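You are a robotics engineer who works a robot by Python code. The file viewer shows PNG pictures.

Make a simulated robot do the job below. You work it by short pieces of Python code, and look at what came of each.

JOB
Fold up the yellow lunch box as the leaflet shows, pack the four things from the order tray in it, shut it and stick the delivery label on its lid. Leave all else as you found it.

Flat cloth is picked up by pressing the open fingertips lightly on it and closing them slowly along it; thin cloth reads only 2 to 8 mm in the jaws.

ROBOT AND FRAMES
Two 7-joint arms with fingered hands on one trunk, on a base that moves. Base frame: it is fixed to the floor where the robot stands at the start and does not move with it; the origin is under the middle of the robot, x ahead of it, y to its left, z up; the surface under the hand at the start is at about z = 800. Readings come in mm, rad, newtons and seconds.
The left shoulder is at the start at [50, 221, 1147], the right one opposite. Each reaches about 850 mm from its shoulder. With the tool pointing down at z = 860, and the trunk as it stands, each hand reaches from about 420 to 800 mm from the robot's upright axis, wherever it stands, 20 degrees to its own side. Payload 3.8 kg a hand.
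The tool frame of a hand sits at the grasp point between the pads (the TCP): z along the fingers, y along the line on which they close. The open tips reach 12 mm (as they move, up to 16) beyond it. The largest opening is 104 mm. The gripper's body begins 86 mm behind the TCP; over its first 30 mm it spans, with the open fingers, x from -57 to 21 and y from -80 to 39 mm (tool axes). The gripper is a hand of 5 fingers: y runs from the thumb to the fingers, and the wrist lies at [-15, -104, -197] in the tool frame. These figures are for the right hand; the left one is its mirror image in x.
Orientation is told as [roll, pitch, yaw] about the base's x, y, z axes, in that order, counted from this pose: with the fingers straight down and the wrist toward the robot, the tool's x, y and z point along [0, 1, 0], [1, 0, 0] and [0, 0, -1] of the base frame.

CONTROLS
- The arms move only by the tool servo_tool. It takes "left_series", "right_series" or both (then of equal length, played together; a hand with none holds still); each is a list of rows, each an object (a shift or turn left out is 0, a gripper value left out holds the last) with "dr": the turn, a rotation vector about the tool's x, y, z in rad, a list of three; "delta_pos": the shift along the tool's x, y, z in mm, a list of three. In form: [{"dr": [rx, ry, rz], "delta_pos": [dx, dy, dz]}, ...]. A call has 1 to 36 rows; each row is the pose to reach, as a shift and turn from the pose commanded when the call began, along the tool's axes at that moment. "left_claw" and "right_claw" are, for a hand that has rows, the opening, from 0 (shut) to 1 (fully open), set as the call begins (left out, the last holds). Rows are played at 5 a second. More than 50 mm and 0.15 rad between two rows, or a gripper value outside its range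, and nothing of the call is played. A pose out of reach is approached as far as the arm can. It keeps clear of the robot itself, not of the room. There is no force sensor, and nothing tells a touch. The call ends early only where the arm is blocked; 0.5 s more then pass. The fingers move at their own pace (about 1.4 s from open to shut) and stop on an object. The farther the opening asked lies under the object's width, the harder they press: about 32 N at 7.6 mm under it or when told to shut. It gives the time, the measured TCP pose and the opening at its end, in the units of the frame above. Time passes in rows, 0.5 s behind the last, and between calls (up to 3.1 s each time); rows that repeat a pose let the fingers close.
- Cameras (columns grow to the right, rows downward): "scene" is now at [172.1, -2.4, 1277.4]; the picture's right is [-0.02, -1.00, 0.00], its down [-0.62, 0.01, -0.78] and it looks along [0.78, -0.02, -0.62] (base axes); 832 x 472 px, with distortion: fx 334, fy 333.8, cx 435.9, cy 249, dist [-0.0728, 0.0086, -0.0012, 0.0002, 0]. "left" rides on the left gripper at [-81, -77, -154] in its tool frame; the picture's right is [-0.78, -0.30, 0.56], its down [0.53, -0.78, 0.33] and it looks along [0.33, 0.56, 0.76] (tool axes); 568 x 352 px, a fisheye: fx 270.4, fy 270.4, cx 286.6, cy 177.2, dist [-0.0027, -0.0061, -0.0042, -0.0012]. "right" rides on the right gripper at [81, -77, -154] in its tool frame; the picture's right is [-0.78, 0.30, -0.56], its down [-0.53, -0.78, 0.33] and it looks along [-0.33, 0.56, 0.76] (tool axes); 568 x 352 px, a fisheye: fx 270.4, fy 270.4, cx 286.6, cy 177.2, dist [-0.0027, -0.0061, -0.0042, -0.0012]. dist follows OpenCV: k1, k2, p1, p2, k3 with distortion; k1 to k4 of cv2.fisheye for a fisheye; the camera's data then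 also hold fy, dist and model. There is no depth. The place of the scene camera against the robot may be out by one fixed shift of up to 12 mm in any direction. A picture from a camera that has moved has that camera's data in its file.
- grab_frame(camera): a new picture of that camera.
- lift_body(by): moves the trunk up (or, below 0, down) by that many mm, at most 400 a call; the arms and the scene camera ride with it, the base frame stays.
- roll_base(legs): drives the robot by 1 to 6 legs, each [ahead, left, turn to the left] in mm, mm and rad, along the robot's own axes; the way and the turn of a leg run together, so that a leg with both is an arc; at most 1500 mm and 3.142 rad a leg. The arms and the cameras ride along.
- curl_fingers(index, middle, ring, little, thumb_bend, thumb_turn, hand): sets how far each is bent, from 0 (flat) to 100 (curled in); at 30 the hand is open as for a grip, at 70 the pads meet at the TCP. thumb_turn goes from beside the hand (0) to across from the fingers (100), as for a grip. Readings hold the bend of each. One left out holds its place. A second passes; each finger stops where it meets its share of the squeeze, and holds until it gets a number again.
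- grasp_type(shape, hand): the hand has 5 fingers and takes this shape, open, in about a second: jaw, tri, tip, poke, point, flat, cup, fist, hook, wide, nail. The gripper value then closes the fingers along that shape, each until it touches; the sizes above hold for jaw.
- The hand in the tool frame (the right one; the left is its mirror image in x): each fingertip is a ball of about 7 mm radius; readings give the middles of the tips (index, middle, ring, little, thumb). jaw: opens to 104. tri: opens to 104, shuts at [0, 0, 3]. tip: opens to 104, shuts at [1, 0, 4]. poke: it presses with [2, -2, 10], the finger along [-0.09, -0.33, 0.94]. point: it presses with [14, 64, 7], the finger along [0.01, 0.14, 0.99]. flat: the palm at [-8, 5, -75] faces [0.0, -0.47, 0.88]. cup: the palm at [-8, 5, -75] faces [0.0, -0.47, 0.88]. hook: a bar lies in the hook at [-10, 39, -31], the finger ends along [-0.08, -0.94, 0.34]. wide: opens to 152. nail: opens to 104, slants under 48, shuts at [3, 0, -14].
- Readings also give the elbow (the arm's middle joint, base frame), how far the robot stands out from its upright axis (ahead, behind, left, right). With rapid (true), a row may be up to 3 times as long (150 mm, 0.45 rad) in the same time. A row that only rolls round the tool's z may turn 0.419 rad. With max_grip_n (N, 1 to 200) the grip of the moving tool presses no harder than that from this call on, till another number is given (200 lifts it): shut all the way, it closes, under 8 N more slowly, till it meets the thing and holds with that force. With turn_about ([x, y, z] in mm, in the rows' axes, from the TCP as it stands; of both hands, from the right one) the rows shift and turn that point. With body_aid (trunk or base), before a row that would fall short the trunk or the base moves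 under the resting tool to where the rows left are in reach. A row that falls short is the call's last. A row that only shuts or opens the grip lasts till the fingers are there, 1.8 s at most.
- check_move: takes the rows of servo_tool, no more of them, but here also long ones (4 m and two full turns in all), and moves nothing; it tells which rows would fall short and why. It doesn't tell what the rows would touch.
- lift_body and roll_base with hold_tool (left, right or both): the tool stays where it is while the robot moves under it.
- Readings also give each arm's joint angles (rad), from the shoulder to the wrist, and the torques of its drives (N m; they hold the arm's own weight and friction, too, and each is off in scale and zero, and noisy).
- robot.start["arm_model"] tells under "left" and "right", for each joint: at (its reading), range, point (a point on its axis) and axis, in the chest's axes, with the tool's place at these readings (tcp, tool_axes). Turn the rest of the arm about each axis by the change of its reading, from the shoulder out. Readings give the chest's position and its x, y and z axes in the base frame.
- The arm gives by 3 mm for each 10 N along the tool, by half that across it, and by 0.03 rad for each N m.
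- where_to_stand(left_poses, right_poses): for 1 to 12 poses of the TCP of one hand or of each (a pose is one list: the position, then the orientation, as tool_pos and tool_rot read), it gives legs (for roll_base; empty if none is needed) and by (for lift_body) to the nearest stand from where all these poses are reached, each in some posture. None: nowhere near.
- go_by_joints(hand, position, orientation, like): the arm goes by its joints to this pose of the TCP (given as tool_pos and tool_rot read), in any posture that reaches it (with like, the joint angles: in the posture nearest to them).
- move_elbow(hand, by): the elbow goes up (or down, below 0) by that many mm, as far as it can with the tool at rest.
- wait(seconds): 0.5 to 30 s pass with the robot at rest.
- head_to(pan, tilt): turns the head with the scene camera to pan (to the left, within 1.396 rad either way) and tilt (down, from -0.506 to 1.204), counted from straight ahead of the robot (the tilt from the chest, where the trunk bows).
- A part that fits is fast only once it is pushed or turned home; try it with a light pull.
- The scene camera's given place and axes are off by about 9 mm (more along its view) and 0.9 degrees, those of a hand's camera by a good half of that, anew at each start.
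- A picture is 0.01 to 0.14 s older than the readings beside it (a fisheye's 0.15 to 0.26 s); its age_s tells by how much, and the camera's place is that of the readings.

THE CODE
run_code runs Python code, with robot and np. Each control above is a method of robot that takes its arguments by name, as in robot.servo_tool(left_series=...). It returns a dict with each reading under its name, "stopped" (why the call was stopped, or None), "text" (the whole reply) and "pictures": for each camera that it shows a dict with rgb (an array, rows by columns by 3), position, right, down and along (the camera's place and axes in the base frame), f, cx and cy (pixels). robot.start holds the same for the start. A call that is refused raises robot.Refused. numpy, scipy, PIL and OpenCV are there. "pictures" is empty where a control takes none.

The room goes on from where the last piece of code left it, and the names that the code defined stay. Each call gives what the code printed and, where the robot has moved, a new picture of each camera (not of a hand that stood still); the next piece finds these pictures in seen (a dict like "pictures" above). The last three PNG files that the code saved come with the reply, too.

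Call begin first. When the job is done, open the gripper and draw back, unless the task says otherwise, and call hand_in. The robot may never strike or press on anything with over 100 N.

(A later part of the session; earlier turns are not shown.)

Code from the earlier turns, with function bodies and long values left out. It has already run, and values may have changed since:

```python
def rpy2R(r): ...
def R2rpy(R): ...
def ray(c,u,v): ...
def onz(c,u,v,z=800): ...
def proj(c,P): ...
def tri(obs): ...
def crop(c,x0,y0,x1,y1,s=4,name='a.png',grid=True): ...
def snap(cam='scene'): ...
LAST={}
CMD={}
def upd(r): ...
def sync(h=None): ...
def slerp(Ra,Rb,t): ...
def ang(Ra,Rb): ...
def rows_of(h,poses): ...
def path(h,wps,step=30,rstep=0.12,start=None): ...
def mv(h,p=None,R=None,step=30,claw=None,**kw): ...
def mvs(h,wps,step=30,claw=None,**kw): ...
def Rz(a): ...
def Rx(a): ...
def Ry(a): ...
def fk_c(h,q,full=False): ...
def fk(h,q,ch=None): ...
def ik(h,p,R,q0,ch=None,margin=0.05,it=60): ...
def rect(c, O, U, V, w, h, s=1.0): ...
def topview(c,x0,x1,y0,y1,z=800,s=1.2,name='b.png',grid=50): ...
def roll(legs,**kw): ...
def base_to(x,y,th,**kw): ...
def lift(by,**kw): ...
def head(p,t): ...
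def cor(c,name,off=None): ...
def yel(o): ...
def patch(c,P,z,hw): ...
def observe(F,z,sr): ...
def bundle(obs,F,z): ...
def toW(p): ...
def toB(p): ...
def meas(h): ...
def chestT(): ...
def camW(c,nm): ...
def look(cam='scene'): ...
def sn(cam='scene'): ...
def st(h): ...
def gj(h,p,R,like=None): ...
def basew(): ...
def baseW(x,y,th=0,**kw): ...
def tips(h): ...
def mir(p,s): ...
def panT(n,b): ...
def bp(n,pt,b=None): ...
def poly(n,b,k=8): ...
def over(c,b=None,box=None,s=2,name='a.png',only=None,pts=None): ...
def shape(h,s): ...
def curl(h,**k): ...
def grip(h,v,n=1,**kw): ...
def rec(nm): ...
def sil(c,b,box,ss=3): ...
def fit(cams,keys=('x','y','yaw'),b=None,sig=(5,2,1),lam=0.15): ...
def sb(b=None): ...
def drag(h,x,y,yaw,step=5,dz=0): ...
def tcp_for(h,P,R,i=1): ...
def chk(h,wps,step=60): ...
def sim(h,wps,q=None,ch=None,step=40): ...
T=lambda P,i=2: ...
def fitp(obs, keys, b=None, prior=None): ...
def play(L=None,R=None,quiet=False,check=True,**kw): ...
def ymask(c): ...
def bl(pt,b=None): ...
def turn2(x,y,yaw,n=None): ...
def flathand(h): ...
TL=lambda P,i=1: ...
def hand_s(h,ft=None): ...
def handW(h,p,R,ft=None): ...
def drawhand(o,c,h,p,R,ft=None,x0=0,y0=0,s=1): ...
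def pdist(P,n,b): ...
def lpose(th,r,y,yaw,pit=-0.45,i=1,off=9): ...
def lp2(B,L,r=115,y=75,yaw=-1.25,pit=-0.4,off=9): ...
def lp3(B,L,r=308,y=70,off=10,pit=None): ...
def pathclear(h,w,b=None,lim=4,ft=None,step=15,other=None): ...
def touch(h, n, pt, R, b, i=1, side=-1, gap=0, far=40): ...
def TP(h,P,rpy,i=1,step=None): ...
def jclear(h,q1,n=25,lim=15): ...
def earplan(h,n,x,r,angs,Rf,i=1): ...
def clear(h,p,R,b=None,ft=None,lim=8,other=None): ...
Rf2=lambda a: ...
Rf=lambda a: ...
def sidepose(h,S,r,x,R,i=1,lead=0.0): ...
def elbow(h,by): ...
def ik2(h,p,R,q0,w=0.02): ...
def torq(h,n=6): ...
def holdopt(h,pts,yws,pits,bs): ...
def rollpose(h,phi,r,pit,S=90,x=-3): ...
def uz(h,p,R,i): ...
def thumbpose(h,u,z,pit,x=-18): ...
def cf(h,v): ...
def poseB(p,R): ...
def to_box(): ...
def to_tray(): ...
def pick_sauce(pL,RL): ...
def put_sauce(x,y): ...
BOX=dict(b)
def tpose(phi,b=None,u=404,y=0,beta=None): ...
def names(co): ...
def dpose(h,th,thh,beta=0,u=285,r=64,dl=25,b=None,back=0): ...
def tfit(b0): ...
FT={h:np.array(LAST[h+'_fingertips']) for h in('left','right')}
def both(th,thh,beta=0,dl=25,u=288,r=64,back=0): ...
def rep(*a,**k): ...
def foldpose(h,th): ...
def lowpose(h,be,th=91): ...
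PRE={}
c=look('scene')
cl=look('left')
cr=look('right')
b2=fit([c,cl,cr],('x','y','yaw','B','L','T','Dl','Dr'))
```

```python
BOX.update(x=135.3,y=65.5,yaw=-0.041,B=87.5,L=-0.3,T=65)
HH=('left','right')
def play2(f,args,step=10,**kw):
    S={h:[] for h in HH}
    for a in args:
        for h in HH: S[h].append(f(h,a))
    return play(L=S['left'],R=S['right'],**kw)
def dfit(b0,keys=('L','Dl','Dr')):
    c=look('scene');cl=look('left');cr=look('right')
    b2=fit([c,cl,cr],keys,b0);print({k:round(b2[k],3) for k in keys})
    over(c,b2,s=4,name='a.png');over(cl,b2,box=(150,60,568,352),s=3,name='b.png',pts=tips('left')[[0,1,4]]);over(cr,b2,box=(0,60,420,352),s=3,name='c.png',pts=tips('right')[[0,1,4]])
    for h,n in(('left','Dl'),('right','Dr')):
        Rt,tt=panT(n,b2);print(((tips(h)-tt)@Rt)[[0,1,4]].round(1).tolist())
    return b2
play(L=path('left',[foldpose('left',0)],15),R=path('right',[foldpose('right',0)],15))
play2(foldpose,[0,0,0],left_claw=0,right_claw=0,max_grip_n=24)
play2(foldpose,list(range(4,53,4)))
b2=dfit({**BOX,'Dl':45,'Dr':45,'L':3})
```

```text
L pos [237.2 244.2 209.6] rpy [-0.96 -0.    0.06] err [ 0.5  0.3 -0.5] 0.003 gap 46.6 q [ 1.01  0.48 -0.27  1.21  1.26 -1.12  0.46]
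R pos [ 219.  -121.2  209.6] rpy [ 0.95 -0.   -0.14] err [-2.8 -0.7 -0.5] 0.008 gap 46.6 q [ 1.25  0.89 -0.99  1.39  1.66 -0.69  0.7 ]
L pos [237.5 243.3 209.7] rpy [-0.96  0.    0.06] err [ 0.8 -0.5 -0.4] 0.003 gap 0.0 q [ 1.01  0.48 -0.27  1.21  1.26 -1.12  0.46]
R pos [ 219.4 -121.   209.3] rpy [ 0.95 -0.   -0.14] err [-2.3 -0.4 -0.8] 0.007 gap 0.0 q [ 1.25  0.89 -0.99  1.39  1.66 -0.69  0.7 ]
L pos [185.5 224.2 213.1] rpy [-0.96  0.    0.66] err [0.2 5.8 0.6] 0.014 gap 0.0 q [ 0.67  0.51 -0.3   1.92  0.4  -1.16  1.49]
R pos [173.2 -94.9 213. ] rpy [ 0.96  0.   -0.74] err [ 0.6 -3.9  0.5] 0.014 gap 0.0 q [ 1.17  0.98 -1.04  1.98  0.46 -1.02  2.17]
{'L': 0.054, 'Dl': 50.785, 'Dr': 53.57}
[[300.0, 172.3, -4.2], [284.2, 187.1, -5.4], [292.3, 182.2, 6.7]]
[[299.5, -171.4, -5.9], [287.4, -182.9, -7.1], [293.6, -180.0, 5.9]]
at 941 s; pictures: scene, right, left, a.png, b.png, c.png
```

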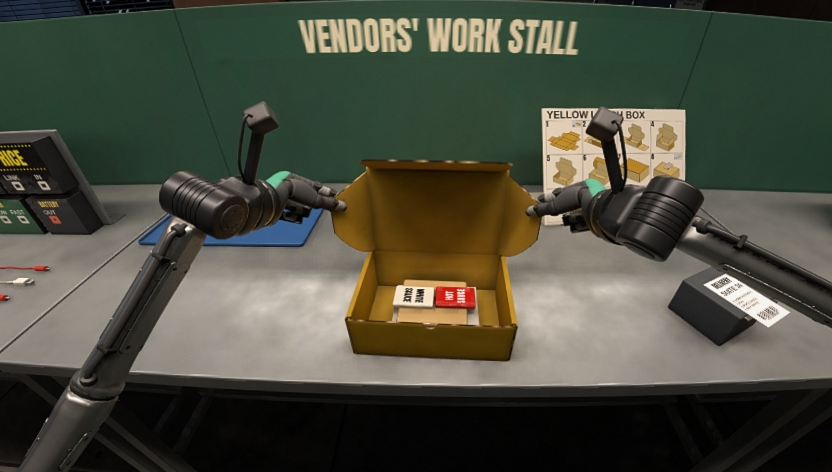

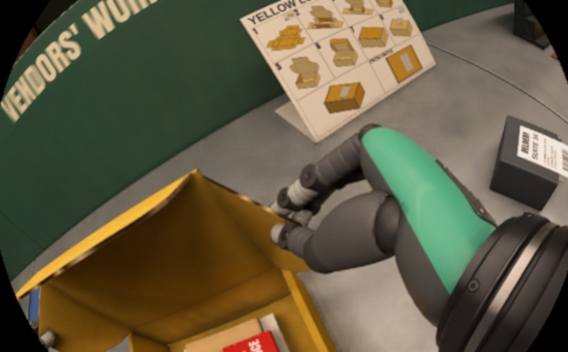

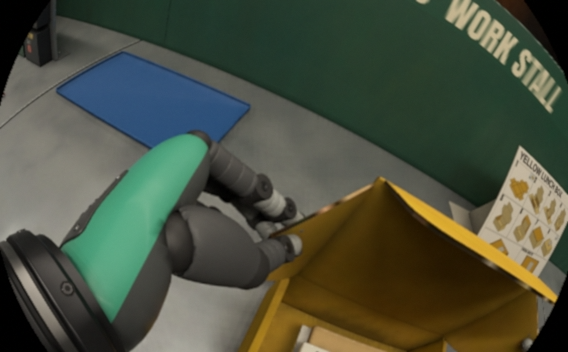

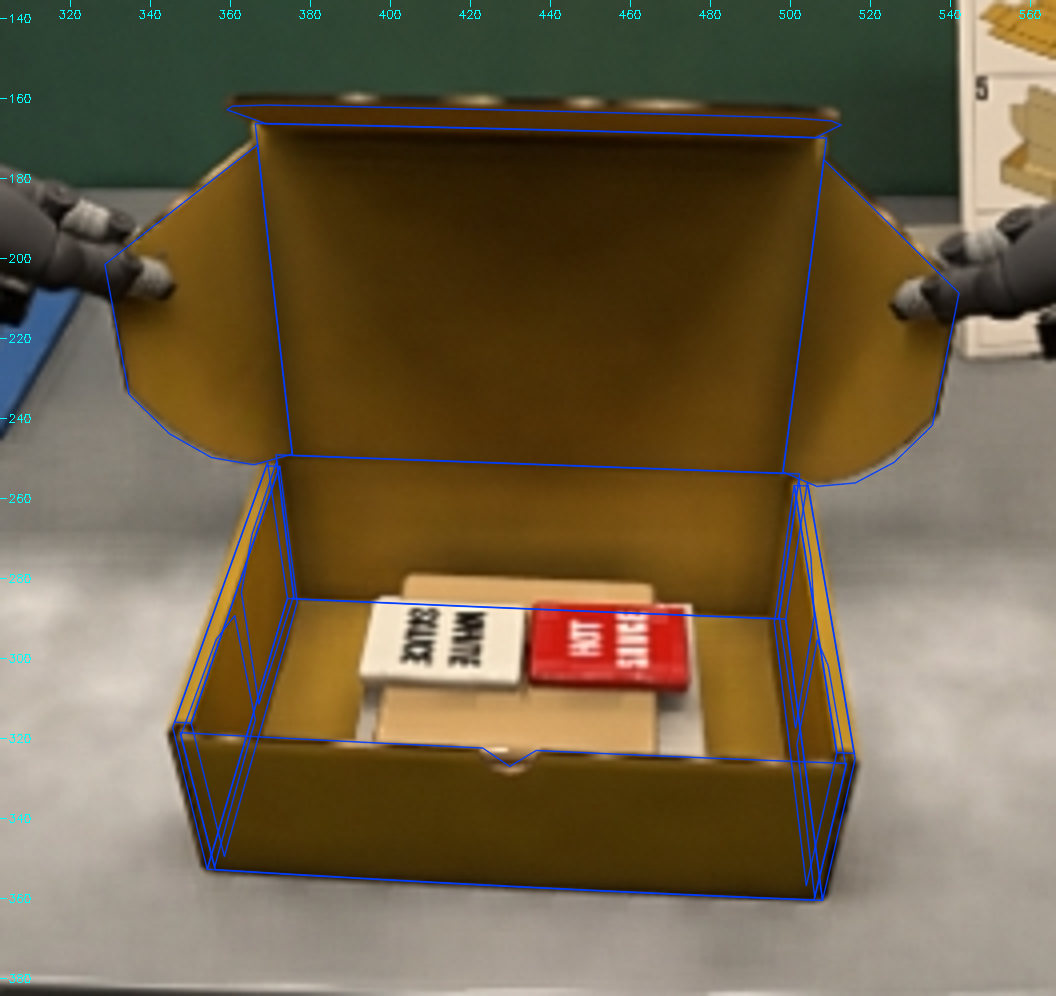

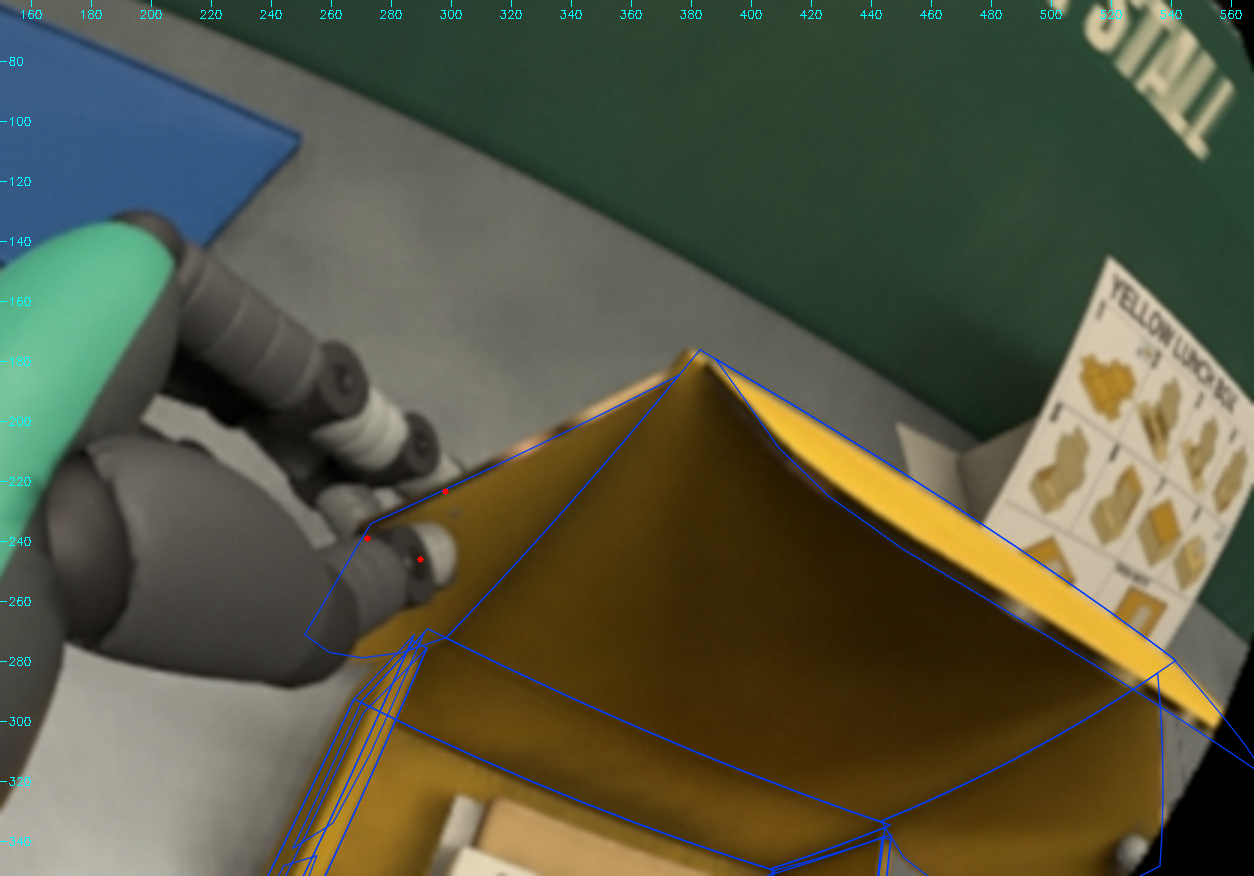

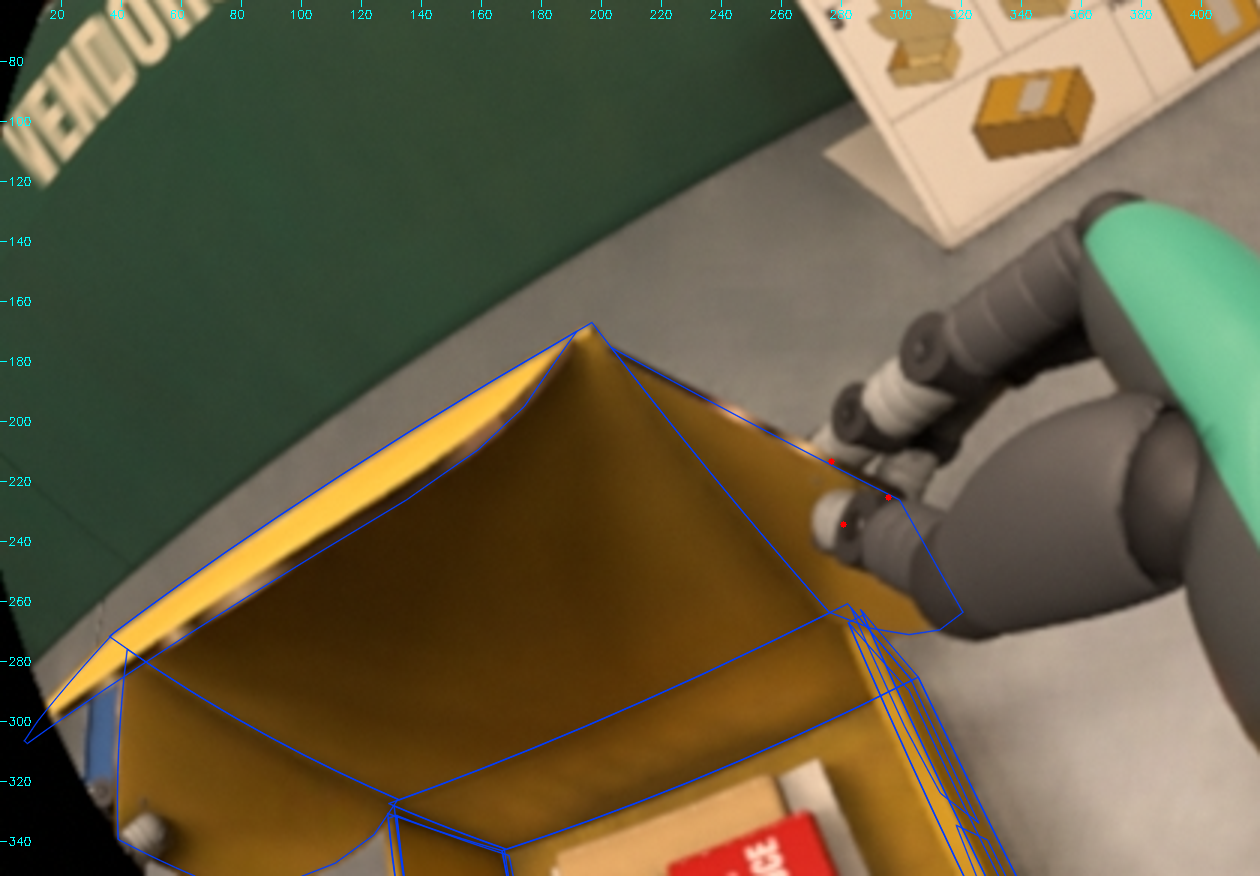

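```python
for h in HH:
    w=[foldpose(h,t) for t in range(56,92,5)]+[lowpose(h,t) for t in range(5,56,5)]
    print(sim(h,w[:8]),sim(h,w),chk(h,w))
play2(foldpose,[56,60,64,68,72,76,80,84,88,91])
b2=dfit({**BOX,'Dl':90,'Dr':90,'L':0})
```

```text
(np.float64(0.0), np.float64(0.52), array([ 0.64,  0.13, -0.42,  1.96, -0.34, -1.48,  1.77]), array([-242.,  309.,  106.])) (np.float64(0.0), np.float64(0.34), array([-0.04,  0.05, -0.29,  2.11, -0.68, -0.65,  2.08]), array([-430.,  291.,   56.])) every row is in reach [19 rows]
(np.float64(0.0), np.float64(0.45), array([ 0.65,  0.11, -0.48,  1.96, -0.43, -1.55,  1.84]), array([-242., -176.,  107.])) (np.float64(0.0), np.float64(0.35), array([-0.04,  0.04, -0.37,  2.11, -0.88, -0.74,  2.23]), array([-433., -158.,   56.])) every row is in reach [19 rows]
L pos [171.  186.1 212.7] rpy [-0.96  0.01  1.1 ] err [ 1.2  6.6 -0.4] 0.023 gap 0.0 q [ 0.71  0.27 -0.52  1.96 -0.24 -1.53  1.92]
R pos [158.1 -55.1 214. ] rpy [ 0.96 -0.01 -1.18] err [-2.3 -4.2  0.9] 0.021 gap 0.0 q [ 1.21  0.63 -1.13  1.97  0.13 -1.68  2.5 ]
{'L': 0.465, 'Dl': 90.215, 'Dr': 90.703}
[[298.9, 168.3, -6.2], [283.3, 180.6, -8.2], [292.7, 179.9, 5.2]]
[[299.5, -171.8, -3.6], [285.2, -182.9, -6.0], [294.8, -182.5, 6.8]]
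at 943 s; pictures: scene, right, left, a.png, b.png, c.png
```

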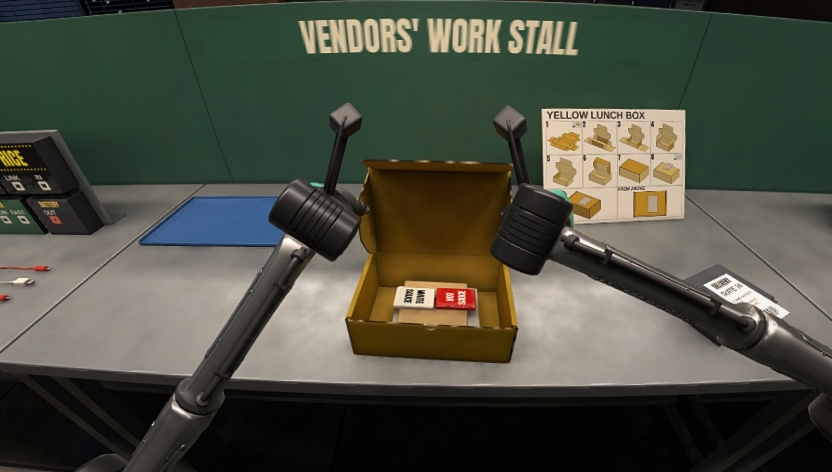

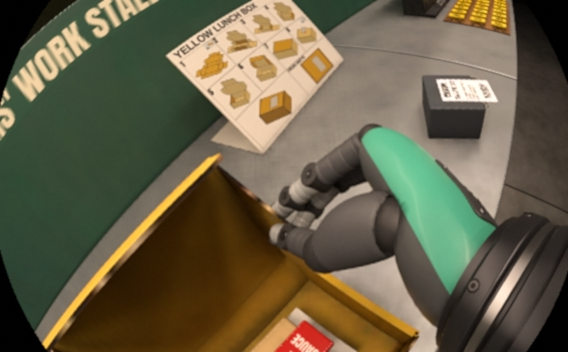

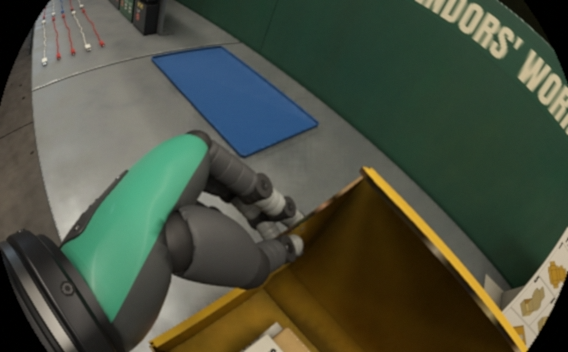

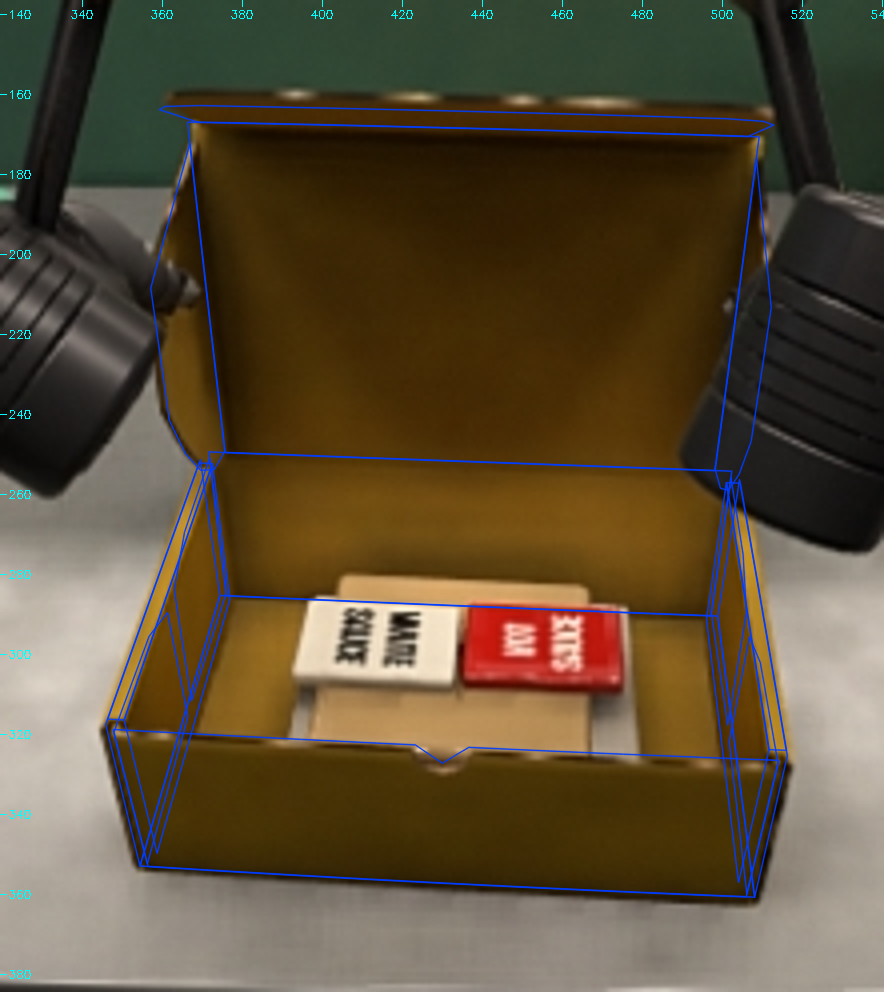

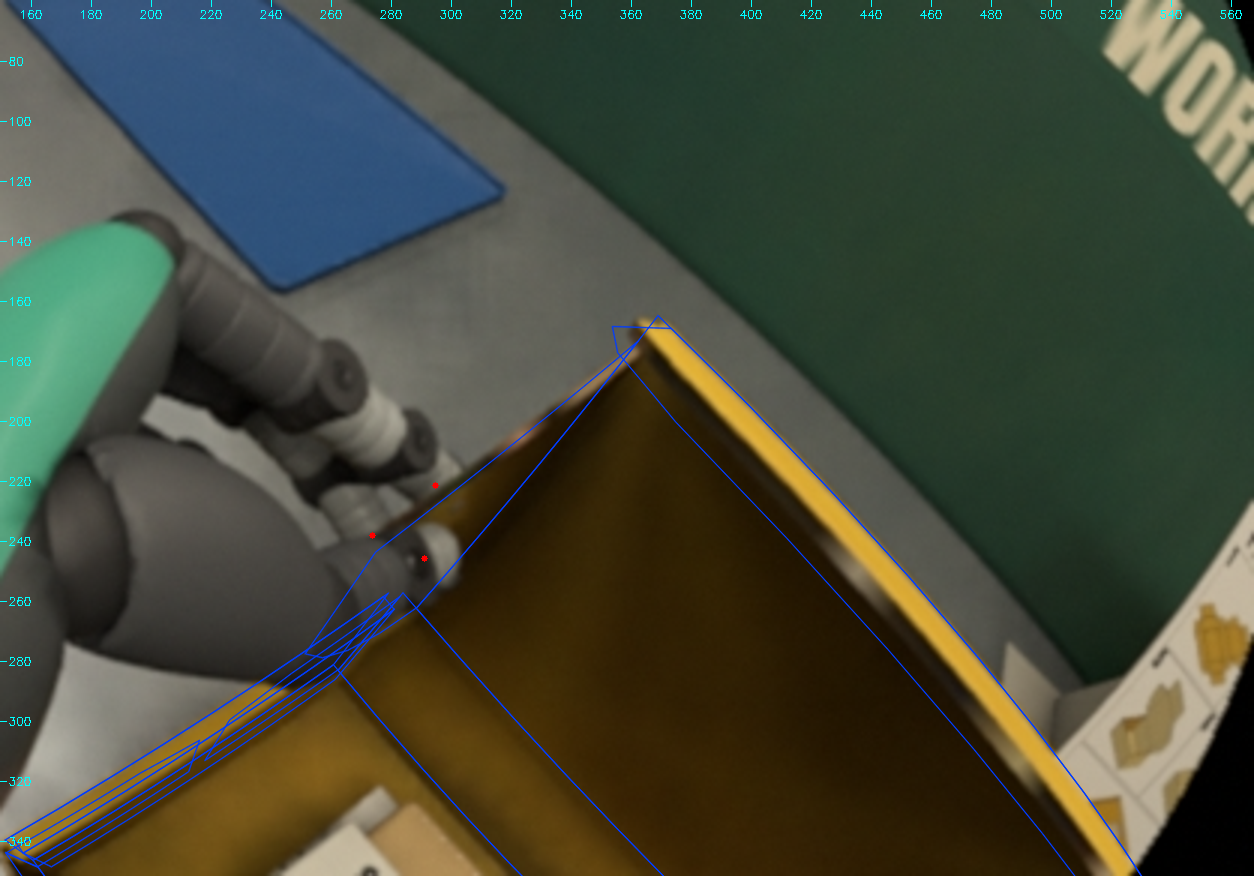

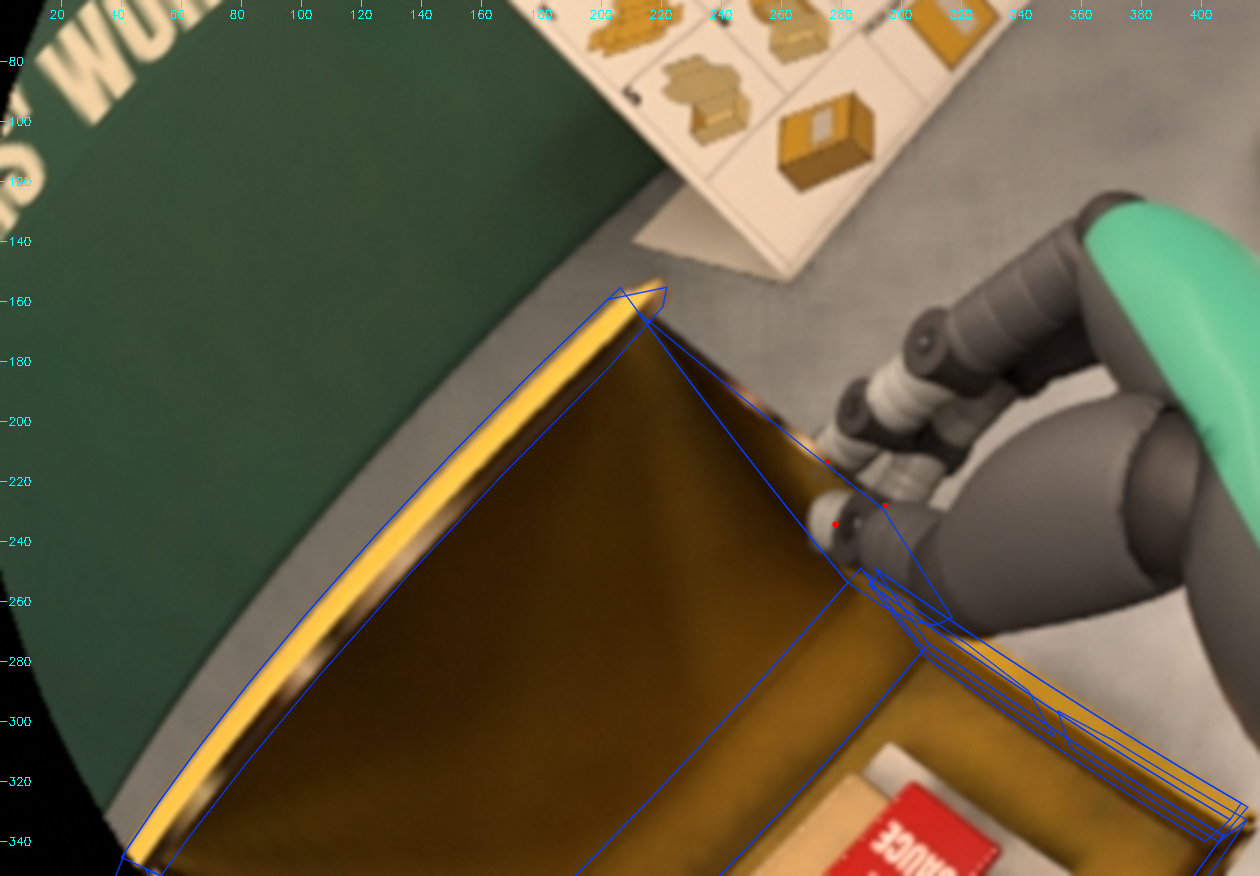

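```python
LP=lambda h,be: lowpose(h,be,94)
play2(LP,[0,0,3,6,9,12,15,18,21,24,27,30])
b2=dfit({**BOX,'Dl':92,'Dr':92,'L':28},('x','L','T'))
```

```text
L pos [117.4 185.6 176.2] rpy [-1.21 -0.01  1.07] err [-0.4  7.   7.7] 0.042 gap 0.0 q [ 0.37  0.39 -0.53  2.17 -0.45 -1.24  2.18]
R pos [105.2 -51.1 174.7] rpy [ 1.2  -0.01 -1.16] err [-3.4 -5.3  6.2] 0.047 gap 0.0 q [ 1.01  0.75 -1.24  2.16 -0.22 -1.6   2.79]
{'x': 132.205, 'L': 26.28, 'T': 62.414}
[[297.7, 170.2, -5.9], [285.0, 183.3, -8.9], [294.7, 185.0, 5.0]]
[[298.5, -172.2, -3.9], [284.9, -187.4, -8.0], [295.5, -186.8, 5.7]]
at 946 s; pictures: scene, right, left, a.png, b.png, c.png
```

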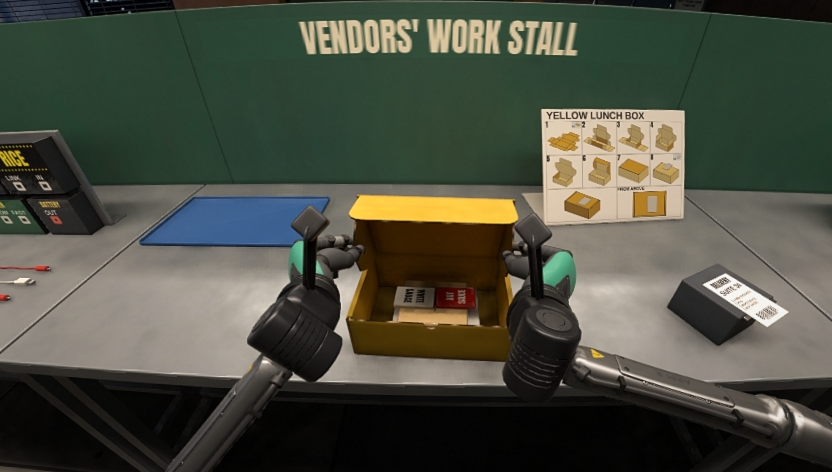

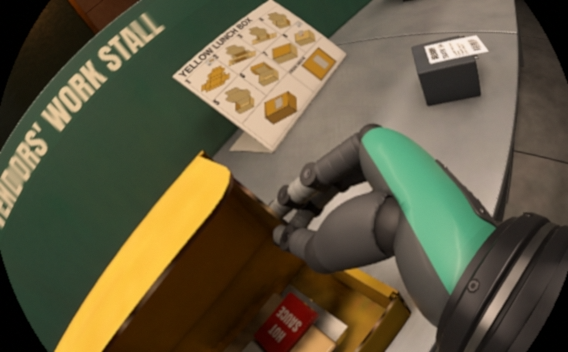

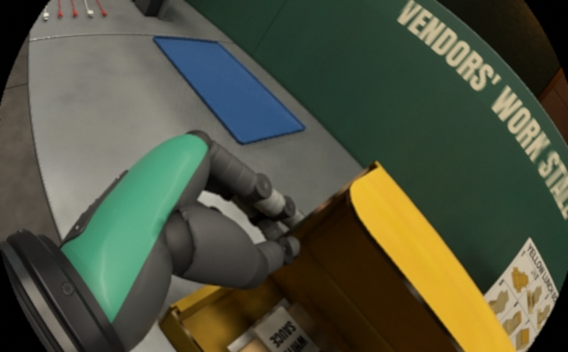

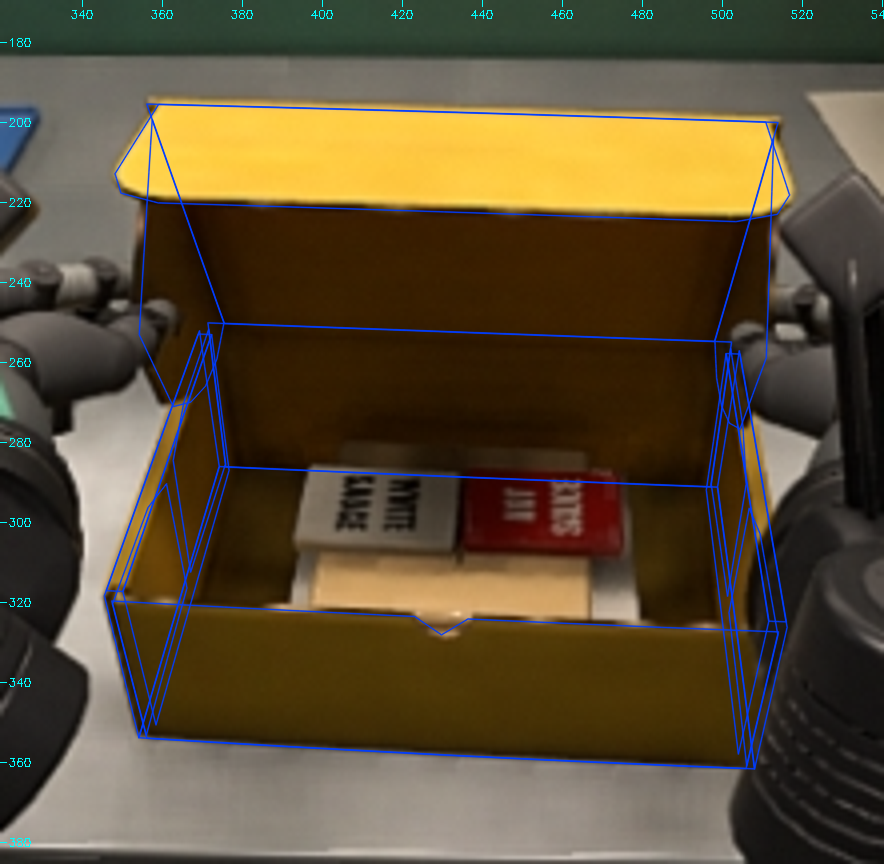

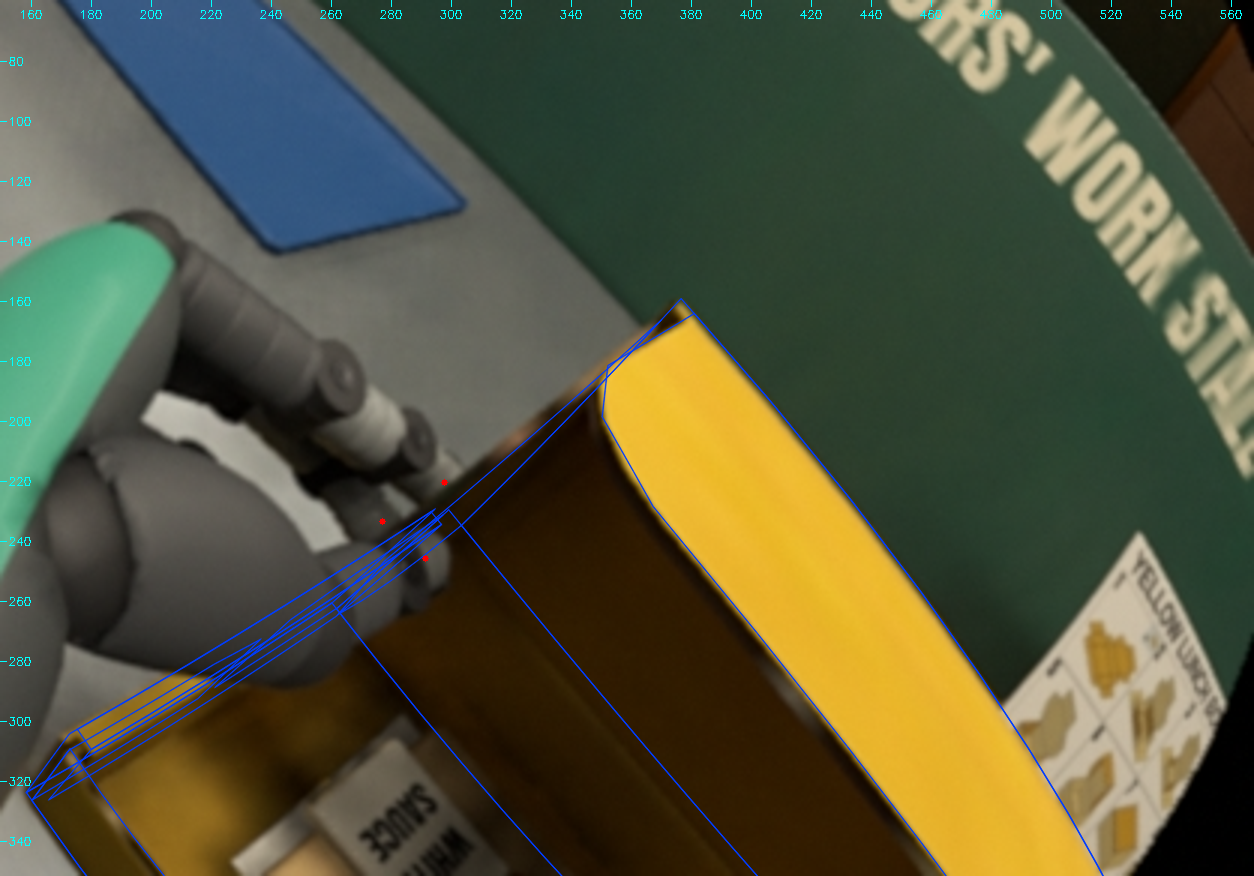

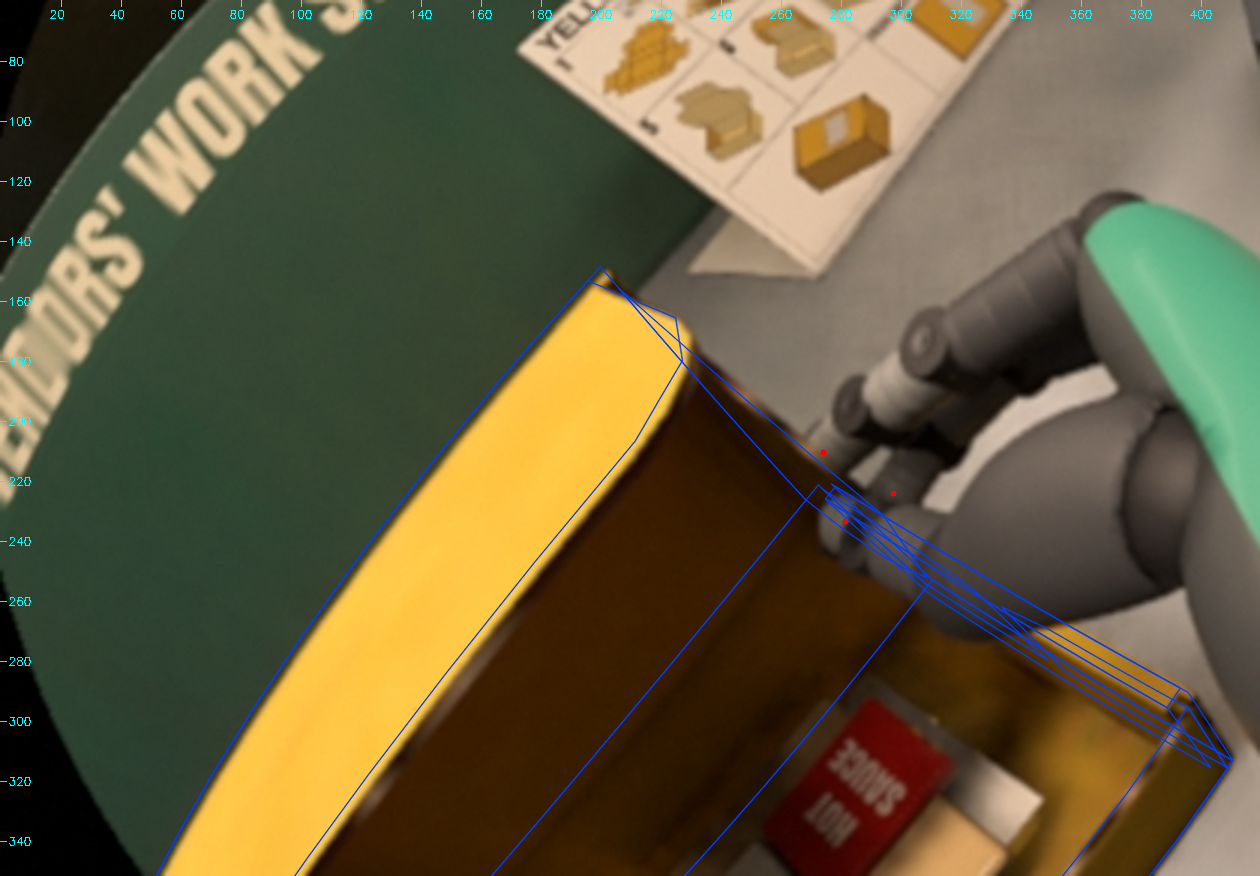

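```python
def enh(c,x0,y0,x1,y1,s,name,g=0.55):
    c2=dict(c);c2['rgb']=(255*(c['rgb']/255.)**g).astype(np.uint8);crop(c2,x0,y0,x1,y1,s,name)
c=look('scene')
enh(c,335,225,405,310,12,'a.png');enh(c,470,230,540,315,12,'b.png')
print(LAST['left_joint torques'],LAST['right_joint torques'])
```

```text
[4.4, -2.41, -5.21, 4.47, 2.61, 1.52, -0.84] [7.73, -6.02, 1.79, 7.34, 0.79, 3.26, -0.71]
at 946 s; pictures: a.png, b.png
```

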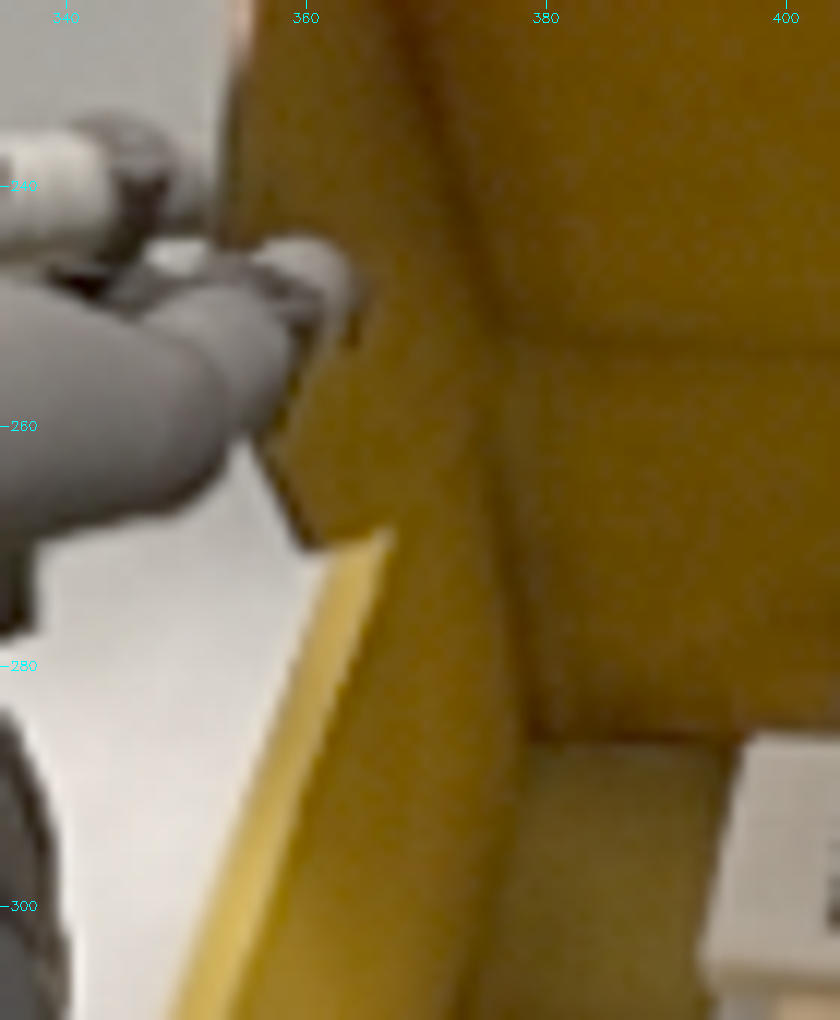

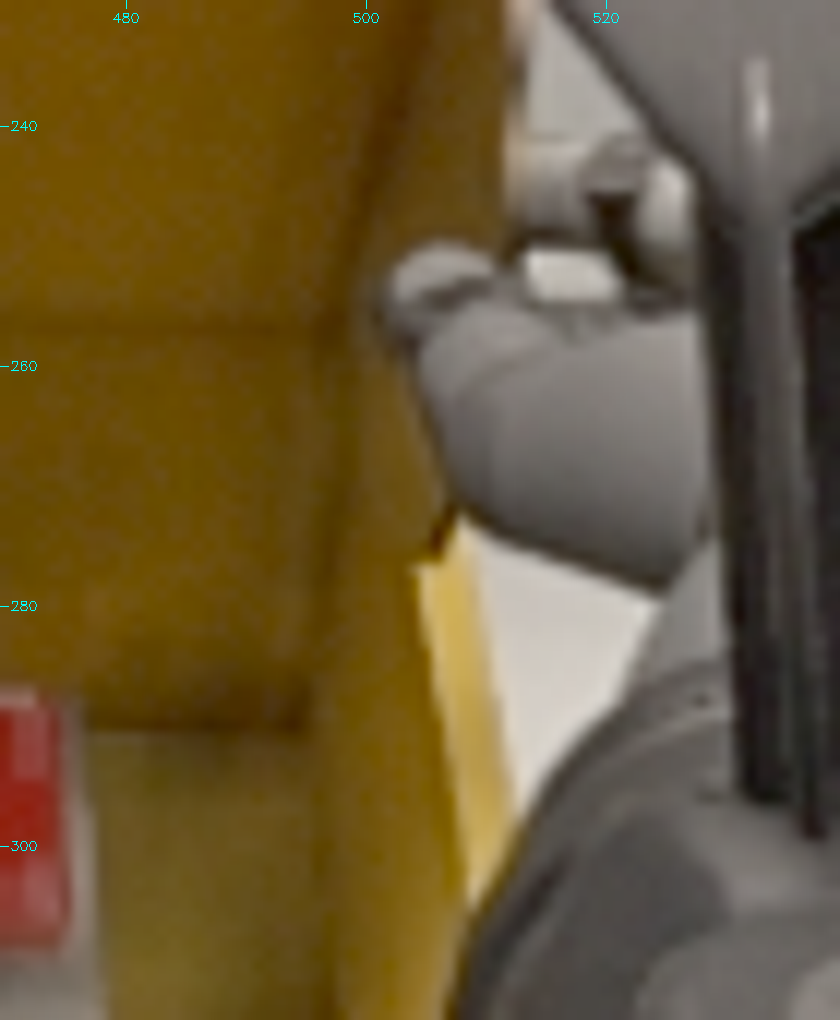

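```python
play2(LP,[33,36,39,42,45,48,51,54,57],max_grip_n=17)
b2=dfit({**BOX,'Dl':91,'Dr':91,'L':52,'x':133},('x','L','T'))
```

```text
L pos [ 94.9 184.7 117.5] rpy [-1.4   0.    1.03] err [-0.6  5.   6.8] 0.033 gap 0.0 q [ 0.12  0.43 -0.53  2.1  -0.78 -0.89  2.56]
R pos [ 82.9 -48.2 114.3] rpy [ 1.39 -0.   -1.11] err [-3.4 -3.1  3.6] 0.026 gap 0.0 q [ 0.57  0.72 -1.08  2.1  -0.7  -1.34  2.93]
{'x': 138.456, 'L': 52.559, 'T': 68.66}
[[295.9, 173.2, -3.5], [286.1, 188.6, -5.9], [296.1, 189.8, 8.9]]
[[295.2, -176.5, -1.5], [285.4, -194.1, -3.4], [297.2, -191.5, 10.9]]
at 948 s; pictures: scene, right, left, a.png, b.png, c.png
```

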